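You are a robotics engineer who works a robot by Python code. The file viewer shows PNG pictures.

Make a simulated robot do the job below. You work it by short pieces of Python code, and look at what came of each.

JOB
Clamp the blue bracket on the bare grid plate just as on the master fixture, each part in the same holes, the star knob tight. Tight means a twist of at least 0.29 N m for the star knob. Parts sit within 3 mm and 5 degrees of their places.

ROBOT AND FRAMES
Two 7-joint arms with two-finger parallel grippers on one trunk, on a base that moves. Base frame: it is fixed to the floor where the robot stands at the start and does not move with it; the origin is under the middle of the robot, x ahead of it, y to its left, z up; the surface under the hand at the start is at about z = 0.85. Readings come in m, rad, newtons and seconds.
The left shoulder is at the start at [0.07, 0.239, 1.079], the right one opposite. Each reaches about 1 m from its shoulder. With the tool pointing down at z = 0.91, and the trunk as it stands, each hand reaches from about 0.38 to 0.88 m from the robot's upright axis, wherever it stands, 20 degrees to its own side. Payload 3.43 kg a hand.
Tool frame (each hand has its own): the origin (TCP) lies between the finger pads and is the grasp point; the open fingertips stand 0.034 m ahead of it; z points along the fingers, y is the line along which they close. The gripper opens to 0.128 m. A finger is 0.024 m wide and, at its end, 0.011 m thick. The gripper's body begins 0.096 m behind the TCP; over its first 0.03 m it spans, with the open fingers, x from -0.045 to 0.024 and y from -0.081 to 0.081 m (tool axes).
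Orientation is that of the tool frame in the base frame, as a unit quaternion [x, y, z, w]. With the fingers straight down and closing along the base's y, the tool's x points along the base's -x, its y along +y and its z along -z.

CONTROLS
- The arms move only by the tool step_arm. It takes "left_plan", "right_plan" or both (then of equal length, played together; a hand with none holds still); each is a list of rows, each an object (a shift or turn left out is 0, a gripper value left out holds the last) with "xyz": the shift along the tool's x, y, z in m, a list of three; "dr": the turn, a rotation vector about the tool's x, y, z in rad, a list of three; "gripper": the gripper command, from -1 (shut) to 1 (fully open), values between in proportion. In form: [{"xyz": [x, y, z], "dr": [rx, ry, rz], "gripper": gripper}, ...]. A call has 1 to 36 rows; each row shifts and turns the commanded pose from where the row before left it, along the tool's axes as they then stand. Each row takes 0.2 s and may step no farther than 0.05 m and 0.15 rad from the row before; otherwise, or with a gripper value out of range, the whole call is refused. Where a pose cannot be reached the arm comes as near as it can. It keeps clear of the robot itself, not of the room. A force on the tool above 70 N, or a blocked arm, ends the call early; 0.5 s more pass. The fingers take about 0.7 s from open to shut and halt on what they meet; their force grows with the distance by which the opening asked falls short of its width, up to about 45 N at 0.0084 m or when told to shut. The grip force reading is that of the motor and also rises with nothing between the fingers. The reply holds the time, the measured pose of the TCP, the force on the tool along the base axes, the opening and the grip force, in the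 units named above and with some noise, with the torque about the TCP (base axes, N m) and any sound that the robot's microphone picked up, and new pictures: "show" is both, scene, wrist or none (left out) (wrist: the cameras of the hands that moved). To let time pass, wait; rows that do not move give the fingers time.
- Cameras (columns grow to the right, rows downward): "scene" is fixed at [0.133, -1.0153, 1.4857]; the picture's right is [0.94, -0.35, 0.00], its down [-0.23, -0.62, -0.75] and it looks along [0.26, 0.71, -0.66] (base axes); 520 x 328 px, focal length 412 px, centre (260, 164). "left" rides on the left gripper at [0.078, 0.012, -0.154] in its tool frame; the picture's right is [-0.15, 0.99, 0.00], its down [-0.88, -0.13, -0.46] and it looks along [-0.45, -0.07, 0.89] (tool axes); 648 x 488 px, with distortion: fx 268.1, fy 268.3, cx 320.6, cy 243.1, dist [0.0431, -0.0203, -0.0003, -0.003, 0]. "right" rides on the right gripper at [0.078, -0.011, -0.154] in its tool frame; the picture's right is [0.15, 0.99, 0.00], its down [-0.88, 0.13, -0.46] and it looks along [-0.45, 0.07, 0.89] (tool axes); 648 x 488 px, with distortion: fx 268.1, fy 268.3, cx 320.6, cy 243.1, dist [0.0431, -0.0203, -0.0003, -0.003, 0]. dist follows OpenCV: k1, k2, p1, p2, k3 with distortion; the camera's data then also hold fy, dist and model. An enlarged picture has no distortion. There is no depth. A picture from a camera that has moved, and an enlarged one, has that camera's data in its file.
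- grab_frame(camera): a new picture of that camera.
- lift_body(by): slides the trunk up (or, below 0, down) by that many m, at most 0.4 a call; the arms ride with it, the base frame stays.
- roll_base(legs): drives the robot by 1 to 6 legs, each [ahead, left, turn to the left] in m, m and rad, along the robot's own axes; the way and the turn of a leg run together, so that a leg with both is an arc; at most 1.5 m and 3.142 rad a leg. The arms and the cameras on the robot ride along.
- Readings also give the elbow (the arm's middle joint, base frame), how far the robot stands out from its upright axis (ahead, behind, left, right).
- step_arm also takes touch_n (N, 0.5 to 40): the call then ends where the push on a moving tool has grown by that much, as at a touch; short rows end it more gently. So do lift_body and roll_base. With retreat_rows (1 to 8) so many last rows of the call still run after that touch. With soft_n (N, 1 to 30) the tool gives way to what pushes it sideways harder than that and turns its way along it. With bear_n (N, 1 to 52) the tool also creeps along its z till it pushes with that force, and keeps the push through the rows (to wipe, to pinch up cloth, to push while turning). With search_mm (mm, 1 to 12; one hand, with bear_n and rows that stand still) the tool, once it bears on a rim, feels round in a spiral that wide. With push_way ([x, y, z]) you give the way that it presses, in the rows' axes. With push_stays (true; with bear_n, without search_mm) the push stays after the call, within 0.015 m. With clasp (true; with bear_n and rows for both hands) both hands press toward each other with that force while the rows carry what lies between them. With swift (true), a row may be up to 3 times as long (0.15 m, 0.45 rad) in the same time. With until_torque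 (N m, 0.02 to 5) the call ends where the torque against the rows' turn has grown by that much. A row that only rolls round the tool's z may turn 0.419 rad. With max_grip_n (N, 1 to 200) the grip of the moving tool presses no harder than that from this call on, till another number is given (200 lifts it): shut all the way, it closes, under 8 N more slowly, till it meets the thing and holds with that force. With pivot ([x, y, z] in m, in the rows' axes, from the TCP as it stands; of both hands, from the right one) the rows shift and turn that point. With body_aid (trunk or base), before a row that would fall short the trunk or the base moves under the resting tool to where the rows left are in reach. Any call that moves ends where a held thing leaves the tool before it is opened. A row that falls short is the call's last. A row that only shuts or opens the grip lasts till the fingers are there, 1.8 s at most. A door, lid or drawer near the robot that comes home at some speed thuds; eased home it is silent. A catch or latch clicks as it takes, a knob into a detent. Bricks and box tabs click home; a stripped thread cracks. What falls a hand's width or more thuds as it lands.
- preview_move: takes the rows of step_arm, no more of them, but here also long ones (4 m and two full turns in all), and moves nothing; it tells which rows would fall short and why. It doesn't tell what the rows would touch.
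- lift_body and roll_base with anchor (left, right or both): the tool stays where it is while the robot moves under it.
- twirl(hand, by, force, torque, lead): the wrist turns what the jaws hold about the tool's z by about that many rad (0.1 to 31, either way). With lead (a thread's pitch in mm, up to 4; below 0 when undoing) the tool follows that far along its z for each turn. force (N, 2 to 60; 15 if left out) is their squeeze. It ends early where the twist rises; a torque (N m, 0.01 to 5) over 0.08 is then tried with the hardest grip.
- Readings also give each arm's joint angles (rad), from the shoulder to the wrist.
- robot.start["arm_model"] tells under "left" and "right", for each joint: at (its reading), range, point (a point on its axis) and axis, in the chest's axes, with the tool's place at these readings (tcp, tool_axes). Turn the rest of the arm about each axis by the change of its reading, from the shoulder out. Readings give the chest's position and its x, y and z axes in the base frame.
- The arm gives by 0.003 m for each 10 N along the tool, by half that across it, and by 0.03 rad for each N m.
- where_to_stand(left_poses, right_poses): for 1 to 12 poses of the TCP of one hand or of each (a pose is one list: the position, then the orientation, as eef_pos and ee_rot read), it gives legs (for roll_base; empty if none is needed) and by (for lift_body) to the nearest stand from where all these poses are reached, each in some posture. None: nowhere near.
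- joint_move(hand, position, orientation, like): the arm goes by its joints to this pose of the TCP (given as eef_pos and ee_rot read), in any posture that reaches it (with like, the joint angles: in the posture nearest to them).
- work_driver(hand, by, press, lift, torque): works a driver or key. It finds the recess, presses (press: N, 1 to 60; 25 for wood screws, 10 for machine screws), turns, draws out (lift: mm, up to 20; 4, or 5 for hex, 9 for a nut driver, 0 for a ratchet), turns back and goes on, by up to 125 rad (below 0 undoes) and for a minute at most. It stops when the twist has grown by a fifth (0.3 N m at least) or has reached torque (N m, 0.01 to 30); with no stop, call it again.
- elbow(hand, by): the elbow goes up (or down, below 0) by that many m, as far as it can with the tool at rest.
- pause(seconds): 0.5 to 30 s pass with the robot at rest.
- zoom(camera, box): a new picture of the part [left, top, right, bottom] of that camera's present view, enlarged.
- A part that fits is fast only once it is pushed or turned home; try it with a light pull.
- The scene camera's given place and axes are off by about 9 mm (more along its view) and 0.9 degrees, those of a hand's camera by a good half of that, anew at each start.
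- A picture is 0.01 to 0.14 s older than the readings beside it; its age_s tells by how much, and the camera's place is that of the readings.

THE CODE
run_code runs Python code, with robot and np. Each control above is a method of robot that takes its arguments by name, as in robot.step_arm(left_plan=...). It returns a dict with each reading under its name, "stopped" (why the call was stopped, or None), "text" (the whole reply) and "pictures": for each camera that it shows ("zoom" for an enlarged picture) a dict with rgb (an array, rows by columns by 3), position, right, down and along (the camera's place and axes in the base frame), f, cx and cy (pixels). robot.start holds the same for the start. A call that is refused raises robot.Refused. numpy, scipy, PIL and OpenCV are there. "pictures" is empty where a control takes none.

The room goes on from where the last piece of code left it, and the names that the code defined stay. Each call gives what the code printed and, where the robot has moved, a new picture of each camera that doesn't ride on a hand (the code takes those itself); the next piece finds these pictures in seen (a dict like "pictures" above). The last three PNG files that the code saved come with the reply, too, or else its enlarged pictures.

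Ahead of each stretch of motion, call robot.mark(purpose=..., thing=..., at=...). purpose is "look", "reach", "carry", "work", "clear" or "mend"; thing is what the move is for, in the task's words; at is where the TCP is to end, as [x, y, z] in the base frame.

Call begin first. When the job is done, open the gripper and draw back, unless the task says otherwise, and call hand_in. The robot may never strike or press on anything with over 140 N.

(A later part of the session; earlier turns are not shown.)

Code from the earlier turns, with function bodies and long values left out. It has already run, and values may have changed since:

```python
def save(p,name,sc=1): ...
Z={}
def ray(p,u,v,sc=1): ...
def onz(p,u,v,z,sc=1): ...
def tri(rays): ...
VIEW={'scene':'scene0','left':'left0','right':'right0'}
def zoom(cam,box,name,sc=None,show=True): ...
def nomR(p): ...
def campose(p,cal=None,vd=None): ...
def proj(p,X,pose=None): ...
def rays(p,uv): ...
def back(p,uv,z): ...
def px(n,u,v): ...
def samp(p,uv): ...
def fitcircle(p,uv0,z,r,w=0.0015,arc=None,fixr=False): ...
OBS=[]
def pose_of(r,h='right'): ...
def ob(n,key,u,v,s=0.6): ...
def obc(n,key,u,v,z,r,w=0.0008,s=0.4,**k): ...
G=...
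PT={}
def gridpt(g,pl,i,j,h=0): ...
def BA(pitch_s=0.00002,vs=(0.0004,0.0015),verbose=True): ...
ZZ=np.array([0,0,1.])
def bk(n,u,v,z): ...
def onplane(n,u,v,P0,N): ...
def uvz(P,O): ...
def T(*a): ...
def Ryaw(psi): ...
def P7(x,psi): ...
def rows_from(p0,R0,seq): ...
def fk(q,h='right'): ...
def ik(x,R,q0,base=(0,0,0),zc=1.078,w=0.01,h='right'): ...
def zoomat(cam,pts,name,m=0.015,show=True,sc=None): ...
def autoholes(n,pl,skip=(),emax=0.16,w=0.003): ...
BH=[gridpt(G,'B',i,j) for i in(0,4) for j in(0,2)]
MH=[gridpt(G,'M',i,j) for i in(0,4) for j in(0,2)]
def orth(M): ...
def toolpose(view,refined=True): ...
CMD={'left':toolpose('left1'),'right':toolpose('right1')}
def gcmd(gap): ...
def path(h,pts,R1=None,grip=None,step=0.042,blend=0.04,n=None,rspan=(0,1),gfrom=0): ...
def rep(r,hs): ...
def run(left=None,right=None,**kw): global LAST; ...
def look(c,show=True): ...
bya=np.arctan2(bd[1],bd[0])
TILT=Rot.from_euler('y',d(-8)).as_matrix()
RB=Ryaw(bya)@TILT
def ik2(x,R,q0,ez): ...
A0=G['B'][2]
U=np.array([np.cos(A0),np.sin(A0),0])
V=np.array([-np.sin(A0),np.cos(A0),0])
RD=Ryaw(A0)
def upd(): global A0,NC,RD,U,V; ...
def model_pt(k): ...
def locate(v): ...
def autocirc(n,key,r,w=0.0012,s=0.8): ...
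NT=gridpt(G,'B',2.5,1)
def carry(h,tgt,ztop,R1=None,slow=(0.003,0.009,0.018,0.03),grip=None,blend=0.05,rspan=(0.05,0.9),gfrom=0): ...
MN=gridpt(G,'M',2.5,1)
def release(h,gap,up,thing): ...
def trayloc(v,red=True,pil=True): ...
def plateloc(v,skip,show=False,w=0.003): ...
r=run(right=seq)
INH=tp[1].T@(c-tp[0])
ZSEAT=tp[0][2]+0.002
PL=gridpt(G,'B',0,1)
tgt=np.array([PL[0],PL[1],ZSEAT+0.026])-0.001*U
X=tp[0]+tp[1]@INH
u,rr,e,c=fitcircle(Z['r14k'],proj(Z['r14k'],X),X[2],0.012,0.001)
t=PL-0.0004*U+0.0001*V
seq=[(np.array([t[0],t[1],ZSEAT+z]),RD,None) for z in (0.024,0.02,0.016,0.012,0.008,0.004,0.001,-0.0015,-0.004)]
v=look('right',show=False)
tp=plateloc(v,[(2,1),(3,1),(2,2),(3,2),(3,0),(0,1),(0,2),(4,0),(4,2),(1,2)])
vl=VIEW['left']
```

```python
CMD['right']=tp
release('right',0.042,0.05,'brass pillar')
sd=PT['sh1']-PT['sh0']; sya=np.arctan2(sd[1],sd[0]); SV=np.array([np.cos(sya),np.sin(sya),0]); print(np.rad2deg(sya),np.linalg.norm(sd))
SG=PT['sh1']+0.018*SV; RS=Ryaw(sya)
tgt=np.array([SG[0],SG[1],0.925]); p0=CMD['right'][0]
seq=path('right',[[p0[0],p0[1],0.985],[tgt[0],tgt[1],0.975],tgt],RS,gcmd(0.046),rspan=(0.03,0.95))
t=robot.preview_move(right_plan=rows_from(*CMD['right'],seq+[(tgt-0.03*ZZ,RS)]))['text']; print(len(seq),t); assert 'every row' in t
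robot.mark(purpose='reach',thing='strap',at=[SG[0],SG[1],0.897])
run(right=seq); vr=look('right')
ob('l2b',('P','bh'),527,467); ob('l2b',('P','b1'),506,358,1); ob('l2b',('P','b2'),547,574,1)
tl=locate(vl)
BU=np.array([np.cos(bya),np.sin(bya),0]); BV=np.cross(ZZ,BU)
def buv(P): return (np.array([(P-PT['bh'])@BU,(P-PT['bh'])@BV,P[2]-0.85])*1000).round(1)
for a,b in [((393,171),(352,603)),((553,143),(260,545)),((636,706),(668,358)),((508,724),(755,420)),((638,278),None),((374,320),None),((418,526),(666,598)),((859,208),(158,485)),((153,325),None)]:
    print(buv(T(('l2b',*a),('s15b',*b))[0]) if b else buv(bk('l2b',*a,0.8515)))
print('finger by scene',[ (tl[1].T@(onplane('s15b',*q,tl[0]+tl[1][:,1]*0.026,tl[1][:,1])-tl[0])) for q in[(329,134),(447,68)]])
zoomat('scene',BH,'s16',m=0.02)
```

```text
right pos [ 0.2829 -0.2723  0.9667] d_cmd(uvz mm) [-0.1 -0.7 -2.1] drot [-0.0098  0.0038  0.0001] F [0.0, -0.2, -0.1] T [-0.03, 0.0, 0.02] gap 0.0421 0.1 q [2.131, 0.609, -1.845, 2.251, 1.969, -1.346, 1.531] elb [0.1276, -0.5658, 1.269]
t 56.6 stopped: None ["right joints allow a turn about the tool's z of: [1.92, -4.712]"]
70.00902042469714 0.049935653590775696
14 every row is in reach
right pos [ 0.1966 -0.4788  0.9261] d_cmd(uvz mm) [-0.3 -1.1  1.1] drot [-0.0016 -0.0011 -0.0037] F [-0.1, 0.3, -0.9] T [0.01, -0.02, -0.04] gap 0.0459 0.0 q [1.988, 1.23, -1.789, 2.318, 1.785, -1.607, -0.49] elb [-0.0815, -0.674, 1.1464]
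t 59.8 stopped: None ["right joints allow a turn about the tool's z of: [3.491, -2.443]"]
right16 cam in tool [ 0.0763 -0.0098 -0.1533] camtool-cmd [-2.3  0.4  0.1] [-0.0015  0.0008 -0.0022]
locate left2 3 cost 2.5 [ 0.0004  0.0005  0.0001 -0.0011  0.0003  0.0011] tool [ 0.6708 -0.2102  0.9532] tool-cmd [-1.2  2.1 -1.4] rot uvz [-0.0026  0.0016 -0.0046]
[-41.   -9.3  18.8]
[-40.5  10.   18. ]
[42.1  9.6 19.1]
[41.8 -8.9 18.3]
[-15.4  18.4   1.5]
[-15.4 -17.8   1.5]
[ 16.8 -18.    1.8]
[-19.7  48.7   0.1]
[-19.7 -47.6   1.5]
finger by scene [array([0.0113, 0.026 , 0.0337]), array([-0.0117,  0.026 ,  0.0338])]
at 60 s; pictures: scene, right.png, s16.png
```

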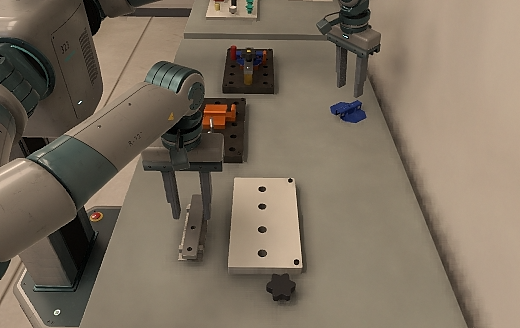

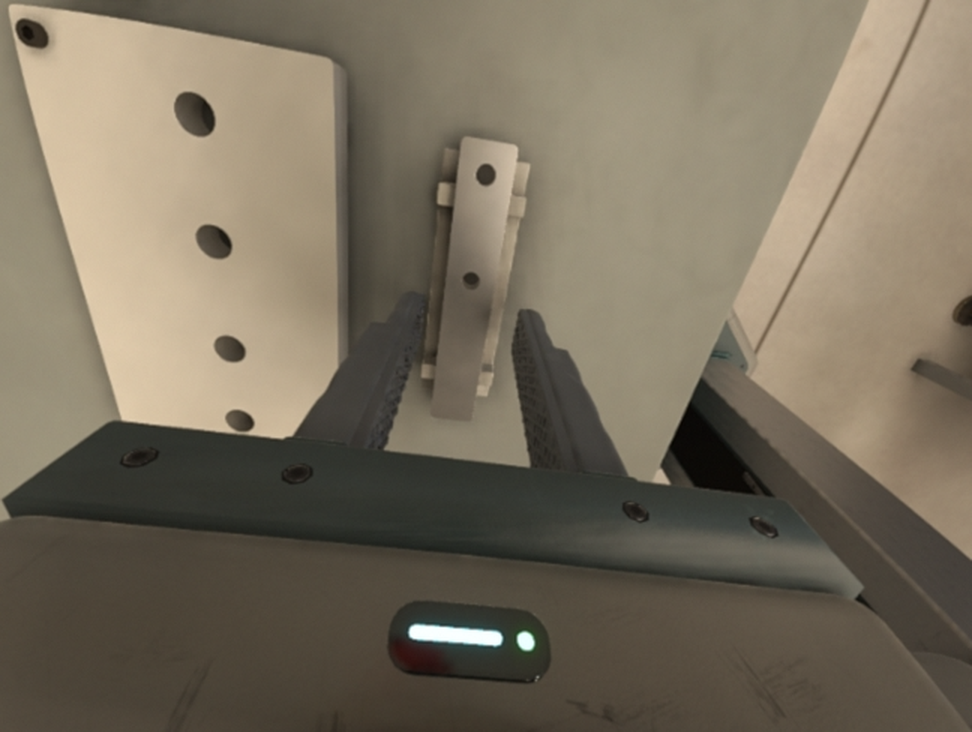

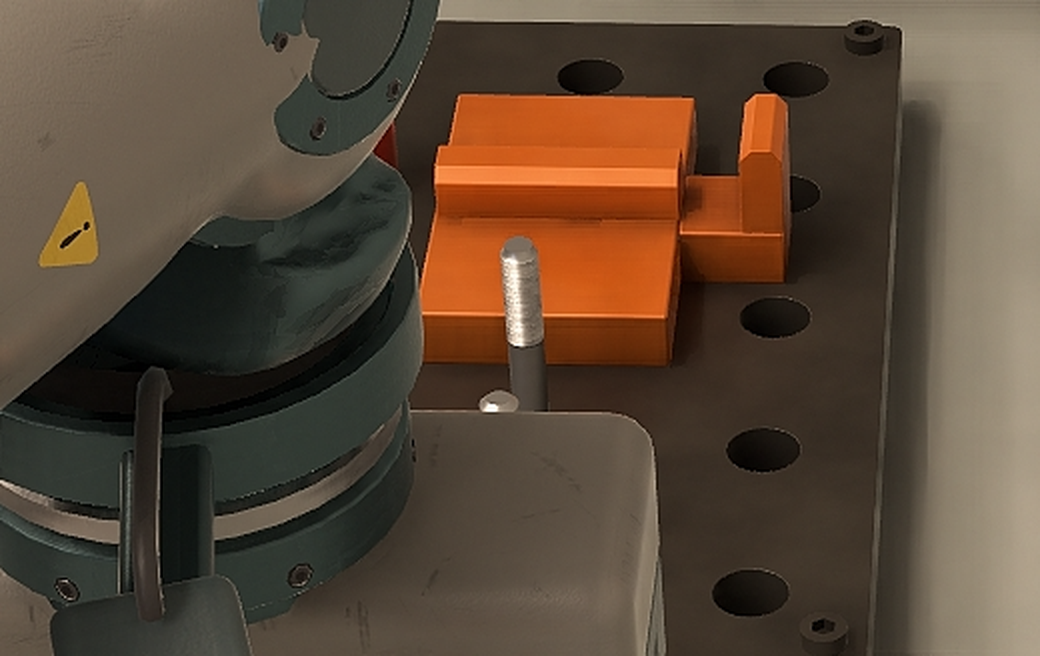

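```python
BC=PT['bh']+0.0006*BU+0.0003*BV
CMD['left']=tl
tip=np.array([BC[0],BC[1],0.859]); tgt=tip-0.034*RB[:,2]
robot.mark(purpose='reach',thing='blue bracket',at=tgt.tolist())
seq=path('left',[tgt],RB,gcmd(0.04),n=4); seq+=[seq[-1],(seq[-1][0],RB,-1)]
run(left=seq); vl=look('left',show=False)
zoomat('left',[PT['bh']-0.01*ZZ],'l17b',m=0.052); zoomat('scene',[PT['bh']-0.005*ZZ],'s17b',m=0.055)
```

```text
left pos [ 0.6784 -0.208   0.8928] d_cmd(uvz mm) [-0.6  1.8  0.1] drot [ 0.0011  0.0042 -0.0043] F [-0.6, 0.0, 1.1] T [-0.04, 0.02, 0.03] gap 0.0195 44.8 q [1.731, 0.129, -1.784, 0.942, -1.468, 1.491, -1.7] elb [0.4741, 0.0778, 1.1429]
t 61.7 stopped: None ["left joints allow a turn about the tool's z of: [1.222, -4.712]"]
left17 cam in tool [ 0.0767  0.0108 -0.1554] camtool-cmd [-0.1  1.4  1.1] [ 0.0011  0.0043 -0.0032]
at 62 s; pictures: scene, l17b.png, s17b.png
```

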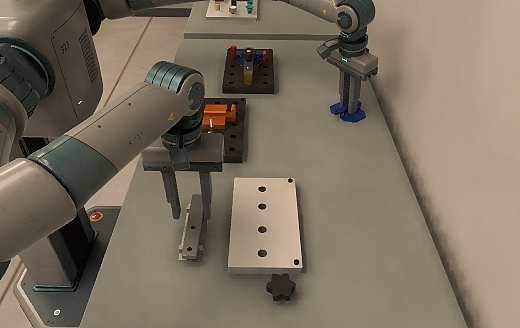

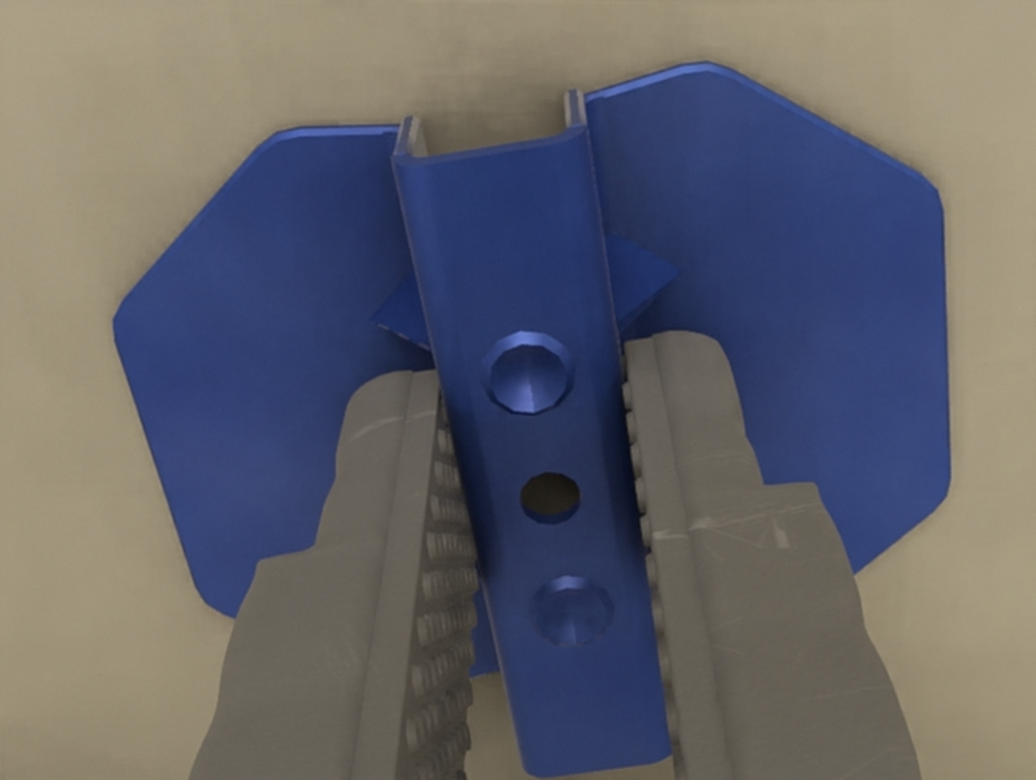

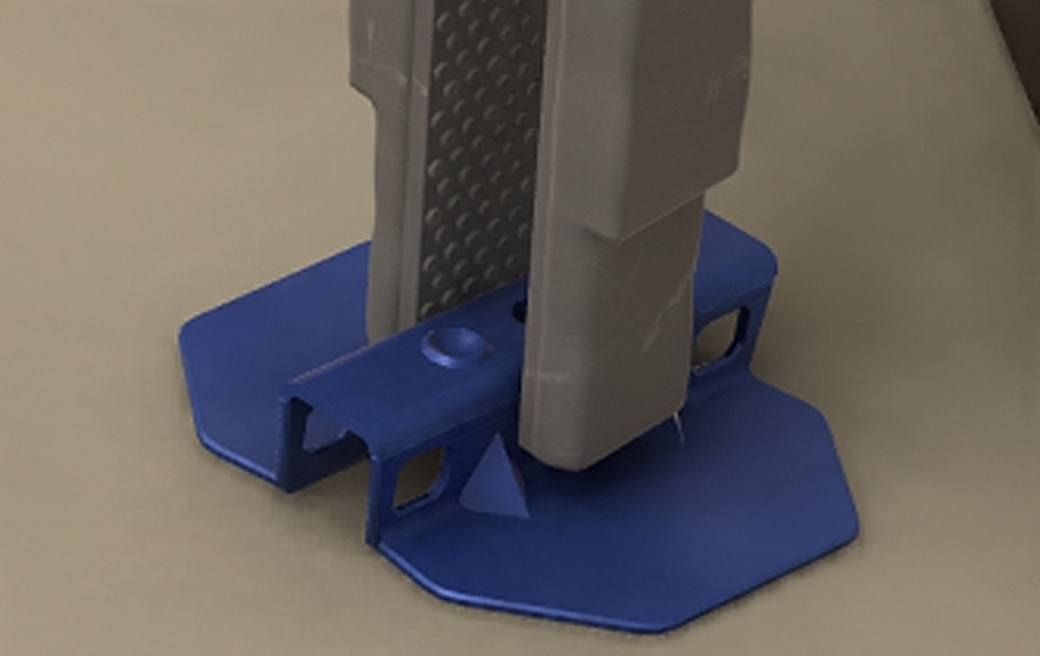

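```python
RBP=RD@TILT
tgt=np.array([NT[0],NT[1],0.921+0.009])-0.034*RBP[:,2]
seq=carry('left',tgt,0.995,RBP,slow=(0.004,0.014)); t=robot.preview_move(left_plan=rows_from(*CMD['left'],seq+[(tgt-0.04*ZZ,RBP)]))['text']; print(len(seq),t); assert 'every row' in t
robot.mark(purpose='carry',thing='blue bracket',at=[tgt[0],tgt[1],0.9285])
run(left=seq); vl=look('left')
tl=plateloc(vl,[(2,1),(3,1),(2,2),(3,2),(3,0),(0,1)])
zoomat('left',[NT+0.055*ZZ],'l18b',m=0.058); zoomat('scene',[NT+0.035*ZZ],'s18b',m=0.06)
```

```text
15 every row is in reach
left pos [ 0.3203 -0.1506  0.965 ] d_cmd(uvz mm) [-1.4  0.7  1.3] drot [ 0.0037 -0.0033  0.0001] F [-0.4, -0.5, -1.8] T [-0.05, -0.04, 0.04] gap 0.0195 45.0 q [1.969, 0.278, -1.614, 2.176, -1.353, 1.456, -1.26] elb [0.4632, 0.1478, 1.2408]
t 65.3 stopped: None ["left joints allow a turn about the tool's z of: [1.745, -5.411]"]
left18 cam in tool [ 0.0744  0.0114 -0.1534] camtool-cmd [1.1 0.2 0.4] [ 0.0018 -0.0005  0.0006]
left18B [((0, 0), (1.3, 0.8)), ((0, 2), (0.9, 0.8)), ((1, 0), (1.3, 0.5)), ((1, 2), (0.9, 0.6)), ((2, 0), (1.3, 0.3)), ((4, 0), (1.2, -0.3)), ((4, 1), (1.0, -0.2)), ((4, 2), (0.8, -0.2))]
locate left18 8 cost 2.4 [-0.0002 -0.0003 -0.0018  0.0011 -0.0005  0.0004] tool [ 0.3211 -0.1515  0.9653] tool-cmd [-0.4  0.1  1.6] rot uvz [ 0.0019  0.0013 -0.    ]
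left18B [((0, 0), (-0.0, -0.0)), ((0, 2), (0.0, 0.1)), ((1, 0), (-0.0, -0.1)), ((1, 2), (0.0, 0.0)), ((2, 0), (0.0, 0.1)), ((4, 0), (-0.0, -0.0)), ((4, 1), (-0.0, -0.0)), ((4, 2), (0.0, -0.1))]
locate left18 8 cost 2.4 [-0.0002 -0.0003 -0.0018  0.0011 -0.0005  0.0004] tool [ 0.3211 -0.1515  0.9653] tool-cmd [-0.4  0.1  1.6] rot uvz [ 0.0019  0.0013 -0.    ]
at 65 s; pictures: scene, left.png, l18b.png, s18b.png
```

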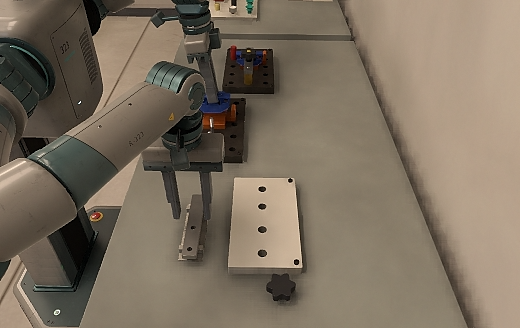

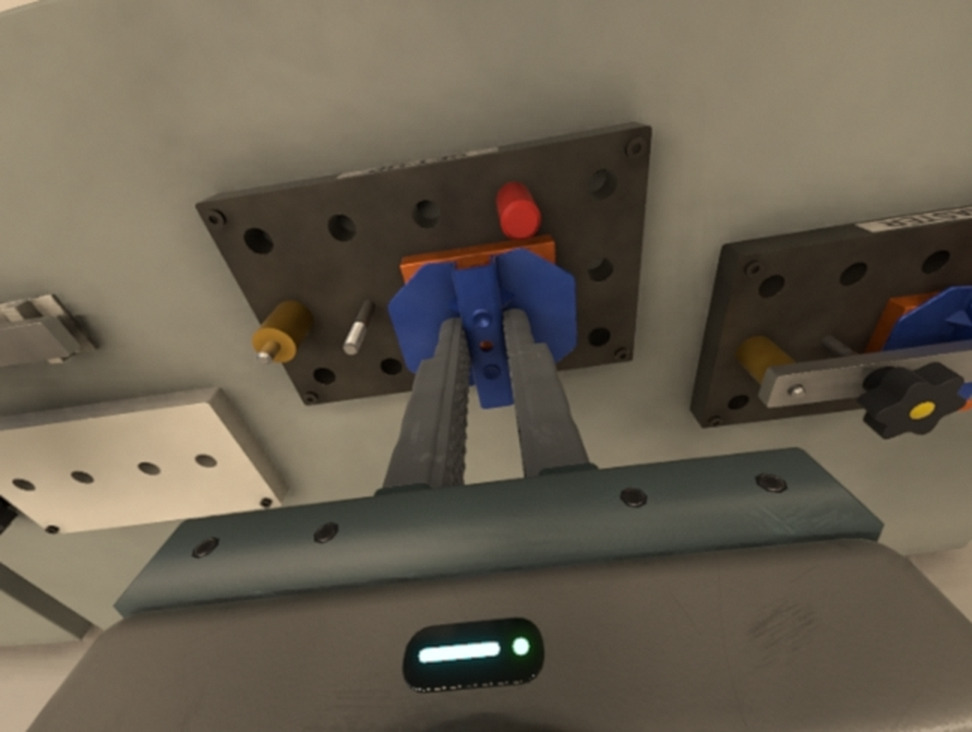

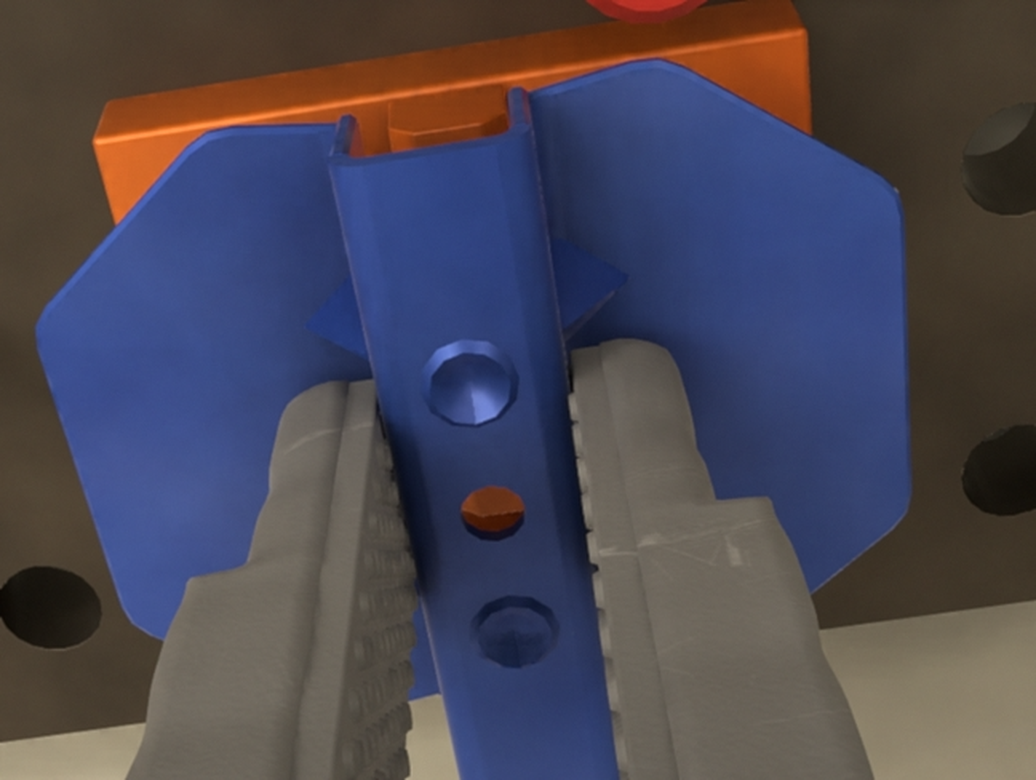

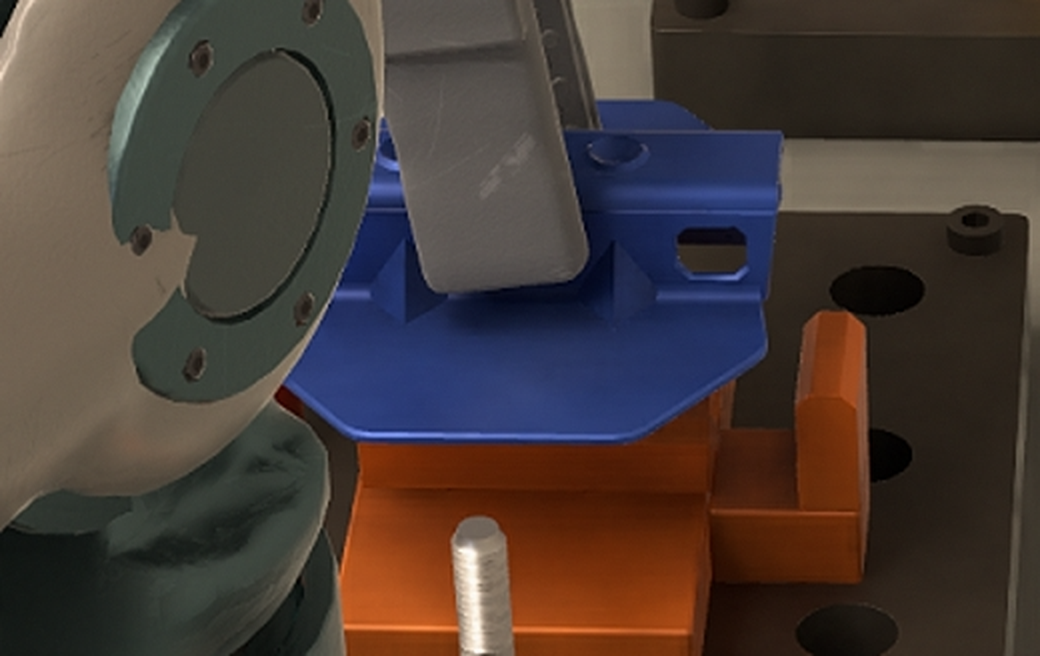

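```python
b2=T(('l18b',515,631),('s18b',618,151)); print('b2',uvz(b2[0],NT),b2[1])
zb=tl[0][2]-0.0428
for nm,q,h in [('b1',(470,384),0.0217),('b2',(515,631),0.0217),('bh',(493,513),0.0212),('fl-',(36,327),0.0015),('fl+',(903,195),0.0015),('fr-',(126,620),0.0015),('fr+',(911,510),0.0015),('e-',(329,166),0.0185),('e+',(531,135),0.0185),('c+',(662,59),0.0)]: print(nm,uvz(bk('l18b',*q,zb+h),NT))
print('near flange',uvz(T(('l18b',36,327),('s18b',356,436))[0],NT),uvz(T(('l18b',126,620),('s18b',630,440))[0],NT))
zm=G['z'][0]+0.0133
print('master b1',uvz(T(('mL',619,394),('r6M',884,491))[0],MN),uvz(bk('mL',619,394,zm+0.0217),MN),'b2',uvz(bk('mL',575,522,zm+0.0217),MN))
print('master ends',uvz(onplane('mS',361,160,MN-0.0096*V,V),MN),uvz(onplane('mS',665,162,MN-0.0096*V,V),MN),'stop',uvz(onplane('mS',668,200,MN-0.012*V,V),MN))
print('stop here',uvz(onplane('s18b',801,470,NT-0.012*V,V),NT))
zoomat('left',[PL+0.03*ZZ],'l18p',m=0.025); 
u,rr,e,c=fitcircle(Z['l18p'],proj(Z['l18p'],PL+0.0345*ZZ),PL[2]+0.0345,0.012,0.001); print(rr,e,uvz(c,PL))
```

```text
b2 [15.3  0.5 70.8] [0.0004, 0.0004]
b1 [-17.5   0.2  71.8]
b2 [14.1  0.4 71.8]
bh [-1.4  0.2 71.3]
fl- [-21.6 -47.5  51.6]
fl+ [-21.5  48.4  51.6]
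fr- [ 19.  -47.9  51.6]
fr+ [19.2 48.6 51.6]
e- [-41.5  -9.8  68.6]
e+ [-41.4   9.8  68.6]
c+ [-40.   24.3  50.1]
near flange [-20.9 -47.8  50.6] [ 20.  -48.2  50.6]
master b1 [-16.8  -0.3  35.7] [-16.8  -0.   35. ] b2 [16.9  0.5 35. ]
master ends [-40.9  -9.6  33.4] [41.4 -9.6 33.9] stop [ 42.4 -12.   24. ]
stop here [ 42.7 -12.   21.6]
0.012026651526653135 0.013025757600928015 [ 0.9 -0.8 34.5]
at 65 s; pictures: l18p.png
```

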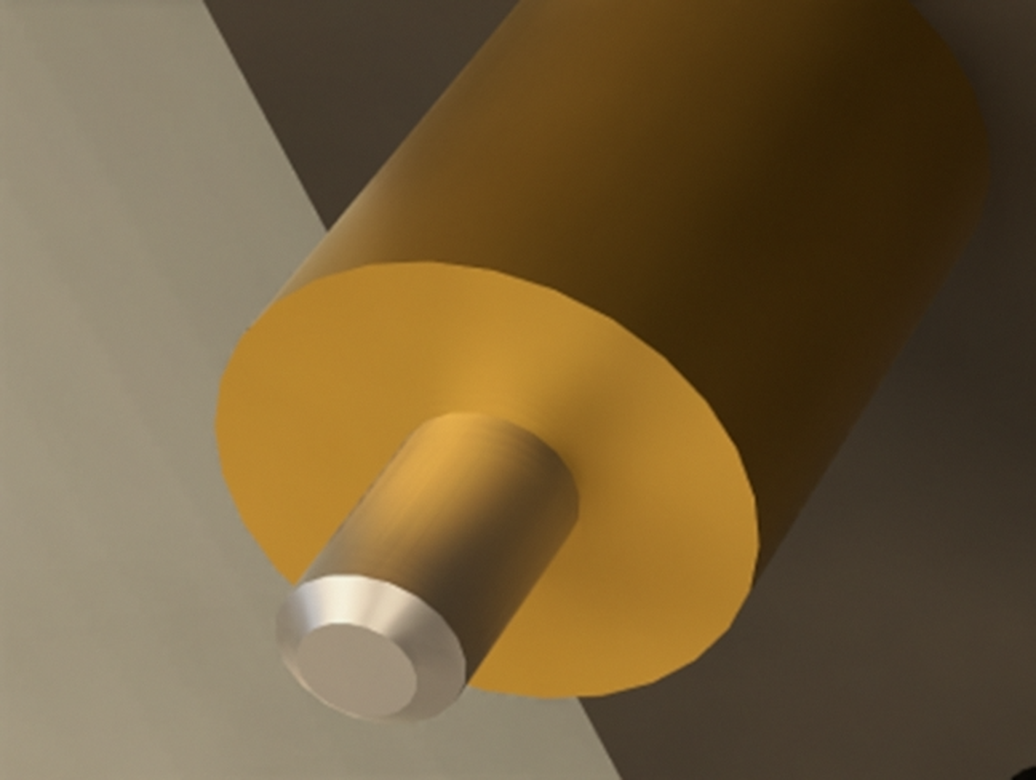

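```python
CMD['left']=tl
t=tl[0]+0.0007*U-0.00015*V
seq=[(np.array([t[0],t[1],z]),RBP,None) for z in (0.962,0.9575,0.953,0.9485,0.944,0.94,0.936,0.9325,0.93,0.928,0.9262)]
run(left=seq,touch_n=7); vl=look('left',show=False)
tl=plateloc(vl,[(2,1),(3,1),(2,2),(3,2),(3,0),(0,1)])
zoomat('left',[NT+0.02*ZZ],'l19b',m=0.065); zoomat('scene',[NT+0.025*ZZ],'s19b',m=0.06)
```

```text
left pos [ 0.321  -0.1522  0.9302] d_cmd(uvz mm) [-0.5 -0.5  4. ] drot [0.0026 0.0031 0.0022] F [0.3, -1.0, 0.0] T [-0.07, 0.04, 0.01] gap 0.0195 44.6 q [1.909, 0.271, -1.656, 2.201, -1.435, 1.431, -1.225] elb [0.4695, 0.1416, 1.2157]
t 68.2 stopped: stopped in row 11 (left hand): the force on the tool changed by as much as was asked; the commanded pose now lies on the row's line, as far along as the tool got ["left joints allow a turn about the tool's z of: [1.745, -5.236]", "stopped in row 11 (left hand): the force on the tool changed by as much as was asked; the commanded pose now lies on the row's line, as far along as the tool got"]
left19 cam in tool [ 0.0766  0.0116 -0.154 ] camtool-cmd [-0.1 -0.9  3.6] [0.0001 0.004  0.0005]
left19B [((0, 0), (-0.1, -0.8)), ((0, 2), (-0.1, -0.6)), ((1, 0), (-0.2, -0.8)), ((1, 2), (-0.2, -0.6)), ((2, 0), (-0.2, -0.7)), ((4, 0), (-0.3, -0.7)), ((4, 1), (-0.3, -0.8)), ((4, 2), (-0.4, -0.8))]
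locate left19 8 cost 1.2 [ 0.0006 -0.      0.     -0.0007  0.0006  0.0011] tool [ 0.3217 -0.1522  0.9298] tool-cmd [ 0.1 -0.3  3.6] rot uvz [-0.0002  0.003  -0.0001]
left19B [((0, 0), (-0.0, -0.0)), ((0, 2), (0.0, 0.1)), ((1, 0), (-0.0, -0.0)), ((1, 2), (0.0, 0.1)), ((2, 0), (0.0, 0.0)), ((4, 0), (-0.0, 0.0)), ((4, 1), (0.0, -0.0)), ((4, 2), (0.0, -0.0))]
locate left19 8 cost 1.1 [ 0.0006 -0.      0.     -0.0007  0.0006  0.0011] tool [ 0.3217 -0.1522  0.9298] tool-cmd [ 0.1 -0.3  3.6] rot uvz [-0.0002  0.003  -0.0001]
at 68 s; pictures: scene, l19b.png, s19b.png
```

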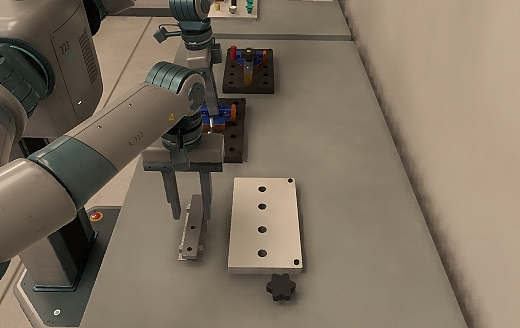

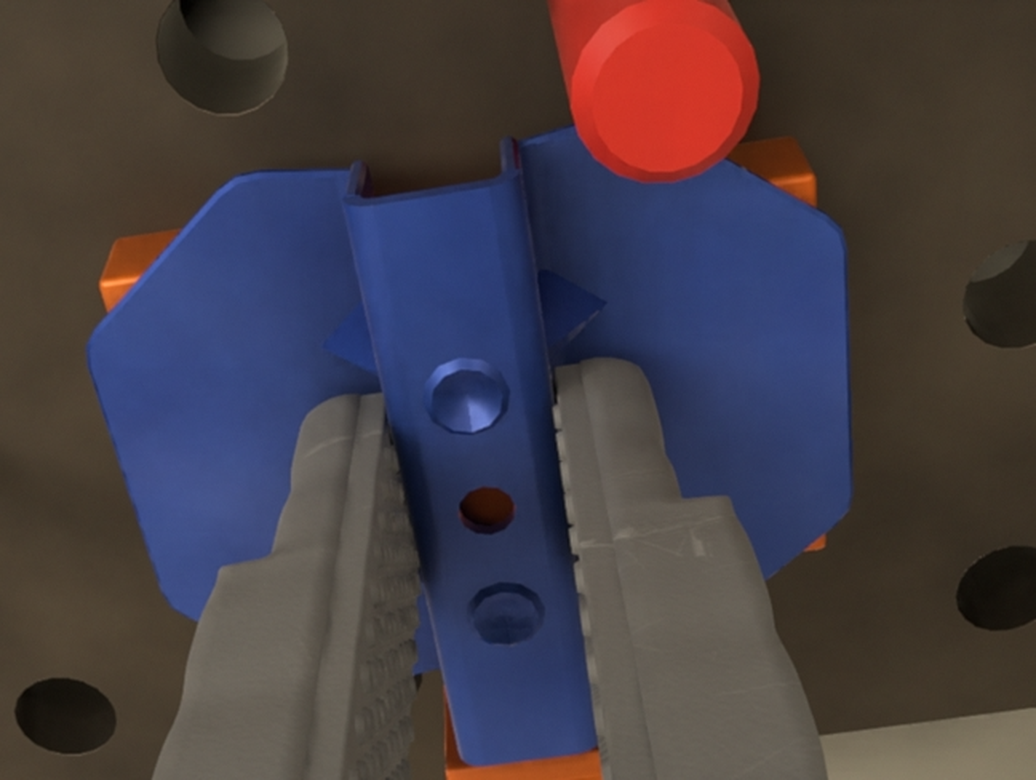

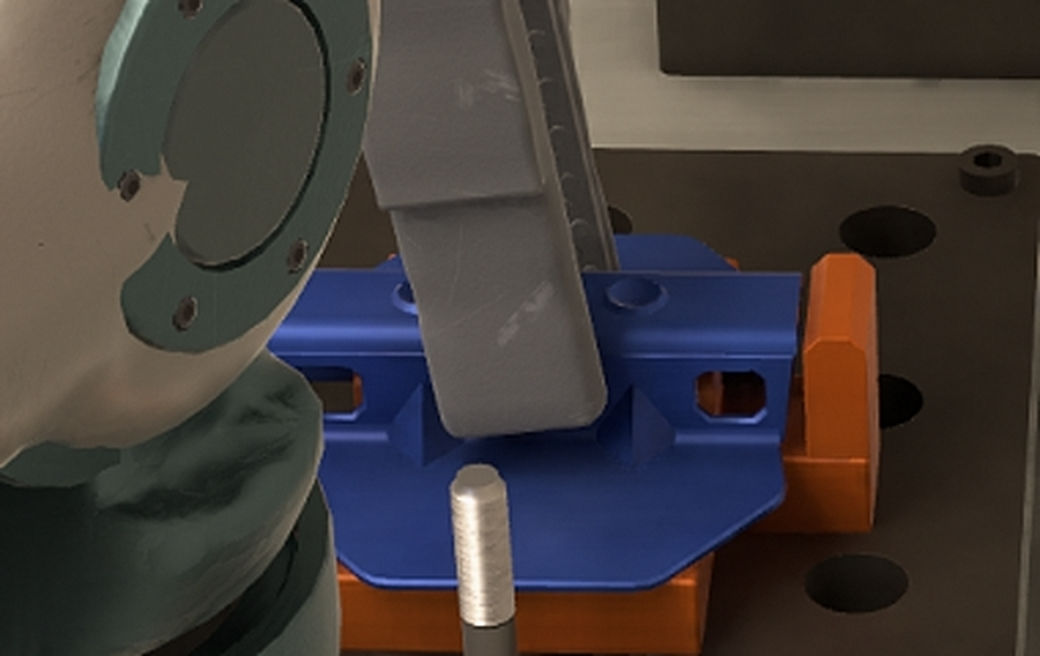

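```python
CMD['left']=tl; p0,R0=tl
park=0.34*U+0.21*V+1.05*ZZ
seq=[(p0,R0,gcmd(0.04)),(p0+0.008*ZZ,R0,None)]; CMD['left']=seq[-1][:2]
seq+=path('left',[[p0[0],p0[1],1.02],park],RBP); CMD['left']=tl
t=robot.preview_move(left_plan=rows_from(*CMD['left'],seq))['text']; print(len(seq),t); assert 'every row' in t
robot.mark(purpose='clear',thing='blue bracket',at=park.tolist())
run(left=seq); vl=look('left')
k=len(OBS); zoomat('left',MH,'l20M',show=False); autoholes('l20M','M',skip=[(0,1),(2,1),(3,1),(3,0),(3,2),(2,2),(1,2),(0,2)])
tl=plateloc(vl,[(2,1),(3,1),(2,2),(3,2),(3,0),(0,1),(2,0),(1,2)],show=True)
# right hand over the strap
v=vr; zoomat('right',[PT['sh0'],PT['sh1'],PT['sh1']+0.08*SV],'r16s',m=0.02)
for k in('sh0','sh1'): autocirc('r16s',k,0.0047,w=0.003)
zoomat('right',[PT['th0'],PT['th1']],'r16t',m=0.02,show=False)
for k in('th0','th1'): autocirc('r16t',k,0.0085,w=0.003)
tp=locate(v)
```

```text
12 every row is in reach
left pos [0.3894 0.0798 1.0487] d_cmd(uvz mm) [-1.3 -2.  -1.3] drot [0.0003 0.0014 0.0021] F [-0.6, 0.1, -0.2] T [-0.01, -0.02, 0.01] gap 0.0395 0.1 q [2.07, 0.934, -1.464, 2.339, -1.141, 1.696, -1.696] elb [0.4068, 0.4188, 1.2192]
t 71.5 stopped: None ["left joints allow a turn about the tool's z of: [1.396, -4.887]"]
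left20 cam in tool [ 0.0769  0.0143 -0.1544] camtool-cmd [-1.1  0.5 -1.3] [-0.0013  0.0009  0.001 ]
l20M [((0, 0), (0.0, 1.5)), ((1, 0), (-0.1, 1.4)), ((2, 0), (-0.3, 1.3)), ((4, 0), (-0.4, 1.3)), ((4, 1), (-0.4, 1.5)), ((4, 2), (-0.4, 1.6))]
left20B [((0, 0), (0.8, 1.7)), ((0, 2), (0.7, 2.0)), ((1, 0), (0.7, 1.6)), ((4, 0), (0.3, 1.3)), ((4, 1), (0.3, 1.4)), ((4, 2), (0.3, 1.6))]
locate left20 12 cost 1.5 [-0.0007  0.0002 -0.0001 -0.0002 -0.0021  0.0017] tool [0.3901 0.0811 1.0489] tool-cmd [-1.  -0.6 -1.1] rot uvz [-0.0023  0.0004 -0.0016]
left20B [((0, 0), (-0.0, 0.0)), ((0, 2), (0.0, 0.0)), ((1, 0), (-0.0, -0.0)), ((4, 0), (-0.0, -0.0)), ((4, 1), (0.0, -0.0)), ((4, 2), (0.1, -0.0))]
locate left20 12 cost 1.5 [-0.0007  0.0002 -0.0001 -0.0002 -0.0021  0.0017] tool [0.3901 0.0811 1.0489] tool-cmd [-1.  -0.6 -1.1] rot uvz [-0.0023  0.0004 -0.0016]
r16s sh0 4.63 0.026 [-0.6  0.7  0. ]
r16s sh1 4.62 0.031 [-0.6  0.8  0. ]
r16t th0 8.48 0.022 [-0.7  0.7  0. ]
r16t th1 8.49 0.026 [-0.6  0.8  0. ]
locate right16 4 cost 0.4 [-0.0005 -0.0004  0.     -0.     -0.0013  0.0009] tool [ 0.1959 -0.4771  0.9249] tool-cmd [-1.5  0.2 -0.1] rot uvz [-0.0015 -0.0005 -0.0036]
at 71 s; pictures: scene, left.png, left20B.png, r16s.png
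```

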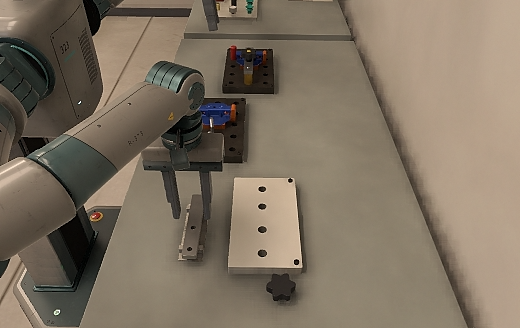

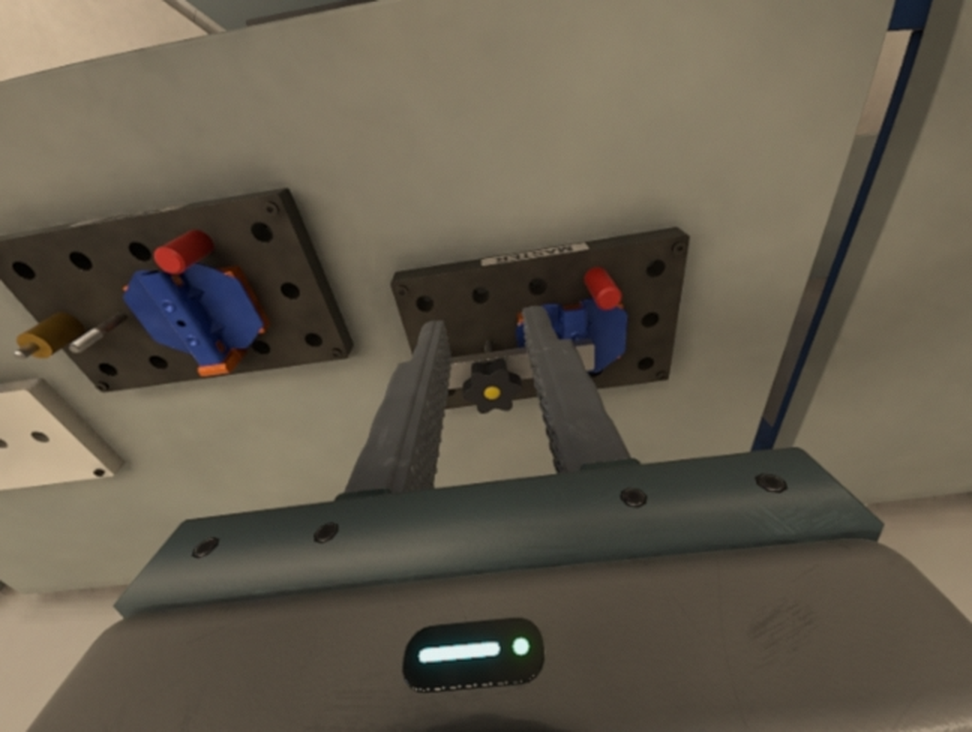

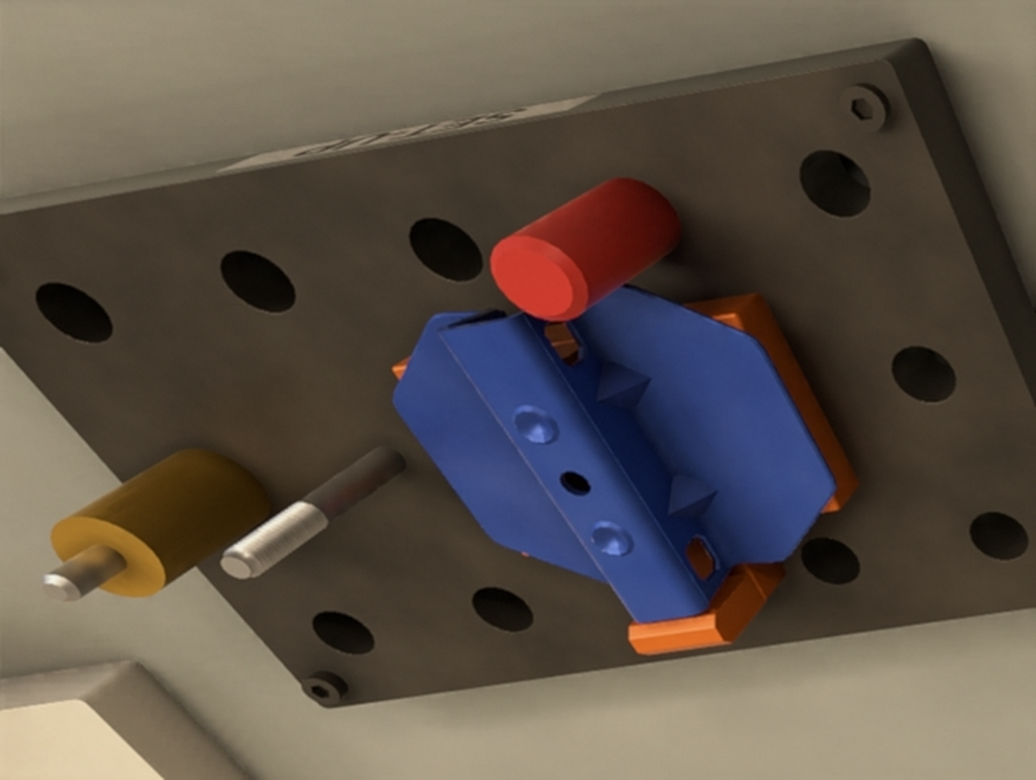

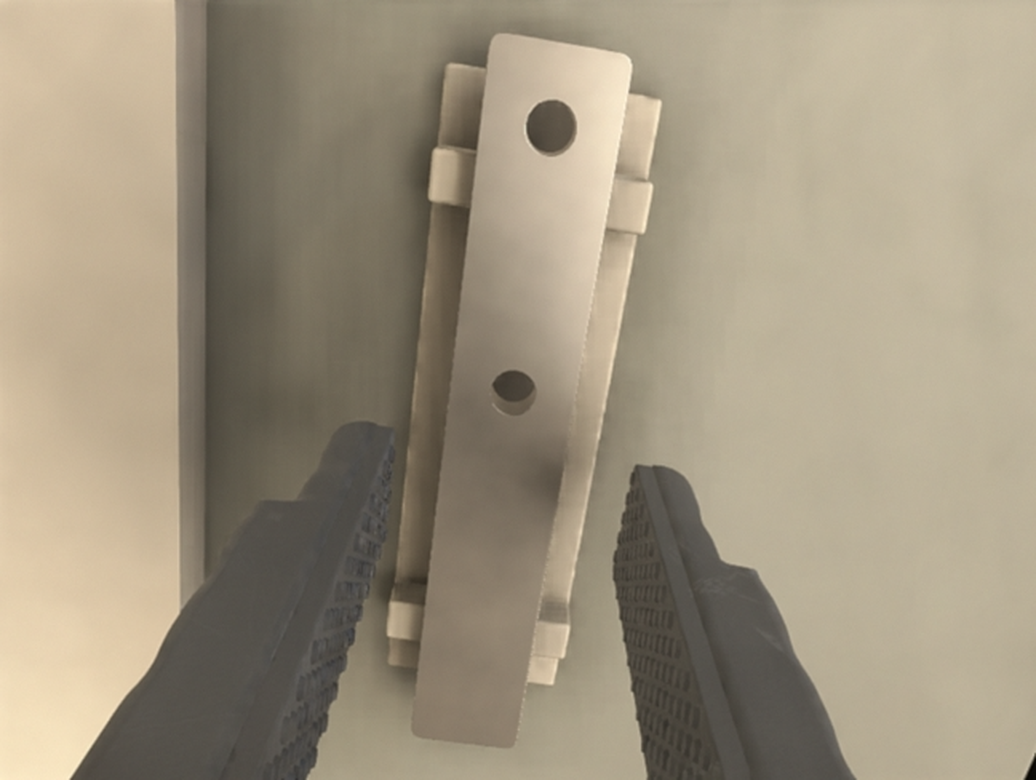

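```python
print('bracket',[uvz(bk('left20B',*q,G['z'][0]+0.035),NT) for q in[(535,424),(575,482),(612,538)]])
CMD['right']=tp
SG=PT['sh1']+0.0135*SV
robot.mark(purpose='reach',thing='strap',at=[SG[0],SG[1],0.8935])
seq=path('right',[[SG[0],SG[1],0.8935]],RS,n=3); seq+=[seq[-1],(seq[-1][0],RS,-1)]
r=run(right=seq); v=look('right',show=False)
zoomat('right',[PT['th0'],PT['th1']],'r21t',m=0.02,show=False)
for k in('th0','th1'): autocirc('r21t',k,0.0085,w=0.003)
tp=locate(v)
zoomat('right',[PT['sh0'],PT['sh1'],PT['sh1']+0.08*SV],'r21s',m=0.02)
SI=[]
for k in('sh0','sh1'):
    X=PT[k]; u,rr,e,c=fitcircle(Z['r21s'],proj(Z['r21s'],X),X[2],0.0047,0.0025); u,rr,e,c=fitcircle(Z['r21s'],u,X[2],0.0047,0.0008); SI.append(tp[1].T@(c-tp[0])); print(rr,e,uvz(c,X),SI[-1])
```

```text
bracket [array([-16.3,  -0.6,  35. ]), array([-0.4, -0.2, 35. ]), array([15.8, -0.3, 35. ])]
right pos [ 0.1946 -0.4825  0.8946] d_cmd(uvz mm) [-1.  -0.8  1.1] drot [ 0.      0.     -0.0037] F [-0.4, 0.5, -0.8] T [-0.08, 0.05, 0.0] gap 0.0255 45.0 q [1.922, 1.248, -1.813, 2.321, 1.71, -1.562, -0.508] elb [-0.0826, -0.6761, 1.1313]
t 73.1 stopped: None ["right joints allow a turn about the tool's z of: [3.491, -2.443]"]
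right21 cam in tool [ 0.0776 -0.0112 -0.1536] camtool-cmd [-1.2 -0.2  0.5] [ 0.0014  0.0001 -0.0045]
r21t th0 8.89 0.087 [1.5 1.6 0. ]
r21t th1 8.52 0.022 [-0.4  0.2  0. ]
locate right21 2 cost 21.1 [-0.0012  0.0005  0.0005  0.012   0.0023 -0.012 ] tool [ 0.1952 -0.4832  0.8928] tool-cmd [-0.2 -1.3 -0.7] rot uvz [-0.0101 -0.0046  0.0072]
0.004646949307839334 0.03635738311908408 [ 0.5 -1.3  0. ] [ 0.0633 -0.0001  0.0173]
0.004770154694373438 0.05138024328811224 [ 0.1 -1.2  0. ] [ 0.0133 -0.0001  0.0168]
at 73 s; pictures: scene, r21s.png
```

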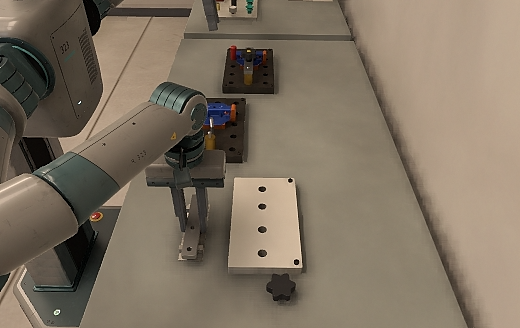

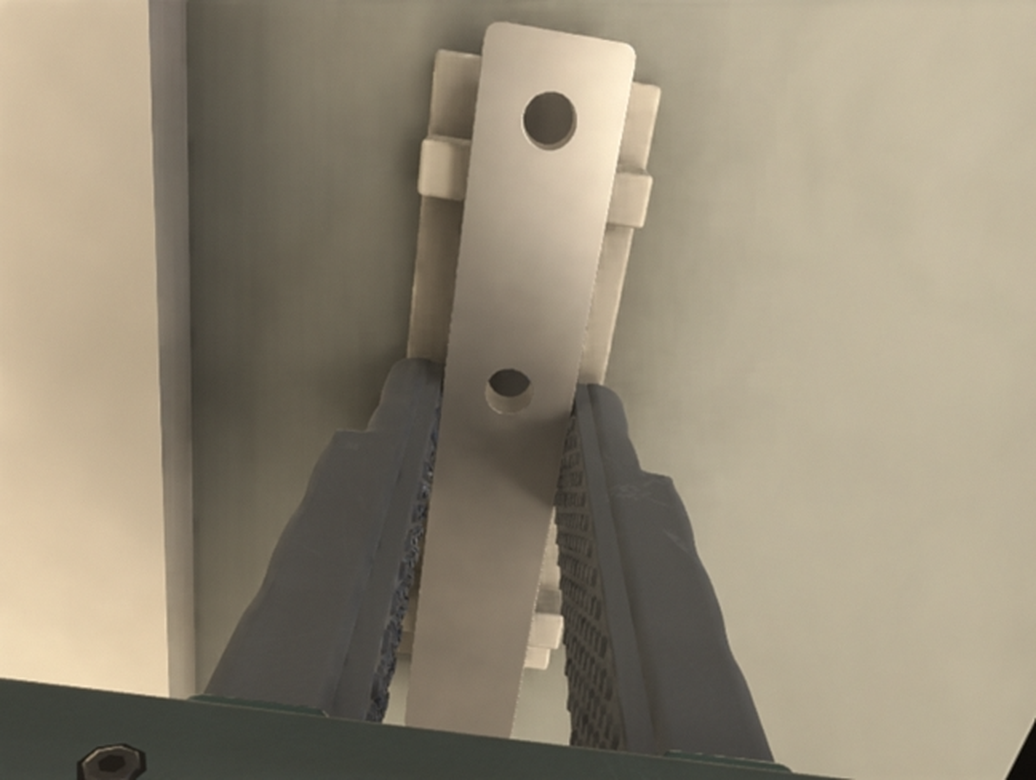

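```python
OBS[:]=[o for o in OBS if not(o[0]=='r21t' and o[1]==('P','th0'))]; tp=locate(v)
SI=[]
for k in('sh0','sh1'):
    X=PT[k]; u,rr,e,c=fitcircle(Z['r21s'],proj(Z['r21s'],X),X[2],0.0047,0.002); u,rr,e,c=fitcircle(Z['r21s'],u,X[2],0.0047,0.0008); SI.append(tp[1].T@(c-tp[0])); print(rr,e,uvz(c,X),SI[-1])
CMD['right']=tp
ST=gridpt(G,'B',1,1); RSP=Ryaw(A0+np.pi/2); t=ST+SI[1][0]*V; tgt=np.array([t[0],t[1],0.958])
seq=carry('right',tgt,0.99,RSP,slow=(0.004,0.014)); tx=robot.preview_move(right_plan=rows_from(*CMD['right'],seq+[(tgt-0.03*ZZ,RSP)]))['text']; print(len(seq),tx); assert 'every row' in tx
robot.mark(purpose='carry',thing='strap',at=[t[0],t[1],0.9355])
run(right=seq); v=look('right')
tp=plateloc(v,[(2,1),(3,1),(3,2),(3,0),(0,1),(4,1),(4,0),(4,2)])
zoomat('right',[ST+0.06*ZZ,PL+0.06*ZZ],'r22s',m=0.022); zoomat('scene',[ST+0.06*ZZ,PL+0.04*ZZ],'s22',m=0.035)
```

```text
locate right21 1 cost 0.1 [-0.0002 -0.0002 -0.0001  0.0003 -0.0005  0.0002] tool [ 0.1948 -0.4821  0.894 ] tool-cmd [-0.9 -0.4  0.5] rot uvz [ 0.0011  0.0002 -0.0049]
0.004659256660987058 0.035245225587582196 [-1.2 -0.2  0. ] [ 0.0633 -0.      0.0177]
0.004804138264402897 0.049368525098281366 [-1.   0.2  0. ] [0.013  0.     0.0178]
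13 every row is in reach
right pos [ 0.3062 -0.2119  0.9585] d_cmd(uvz mm) [1.6 0.3 0.5] drot [-0.0033 -0.0023  0.0031] F [0.0, 1.1, -2.9] T [0.02, -0.01, 0.01] gap 0.0255 45.2 q [2.005, 0.461, -1.716, 2.19, 1.918, -1.398, 0.096] elb [0.1897, -0.525, 1.2455]
t 77.1 stopped: None ["right joints allow a turn about the tool's z of: [3.665, -3.142]"]
right22 cam in tool [ 0.0786 -0.009  -0.1538] camtool-cmd [-1.1 -0.3  0. ] [-0.0026 -0.0005  0.0033]
right22B [((0, 0), (-1.4, -0.9)), ((0, 2), (-1.7, -0.9)), ((1, 0), (-1.4, -1.0)), ((1, 2), (-1.7, -1.2)), ((2, 2), (-1.6, -1.3))]
locate right22 5 cost 1.6 [-0.0012  0.0007 -0.0004 -0.0007 -0.0016 -0.0017] tool [ 0.305  -0.2113  0.9587] tool-cmd [0.2 0.5 0.7] rot uvz [-0.0013 -0.0035  0.0041]
right22B [((0, 0), (0.0, 0.0)), ((0, 2), (-0.0, 0.0)), ((1, 0), (-0.0, -0.0)), ((1, 2), (-0.0, -0.0)), ((2, 2), (0.0, 0.0))]
locate right22 5 cost 1.5 [-0.0012  0.0007 -0.0004 -0.0007 -0.0016 -0.0017] tool [ 0.305  -0.2113  0.9587] tool-cmd [0.2 0.5 0.7] rot uvz [-0.0013 -0.0034  0.0041]
at 77 s; pictures: scene, right.png, r22s.png, s22.png
```

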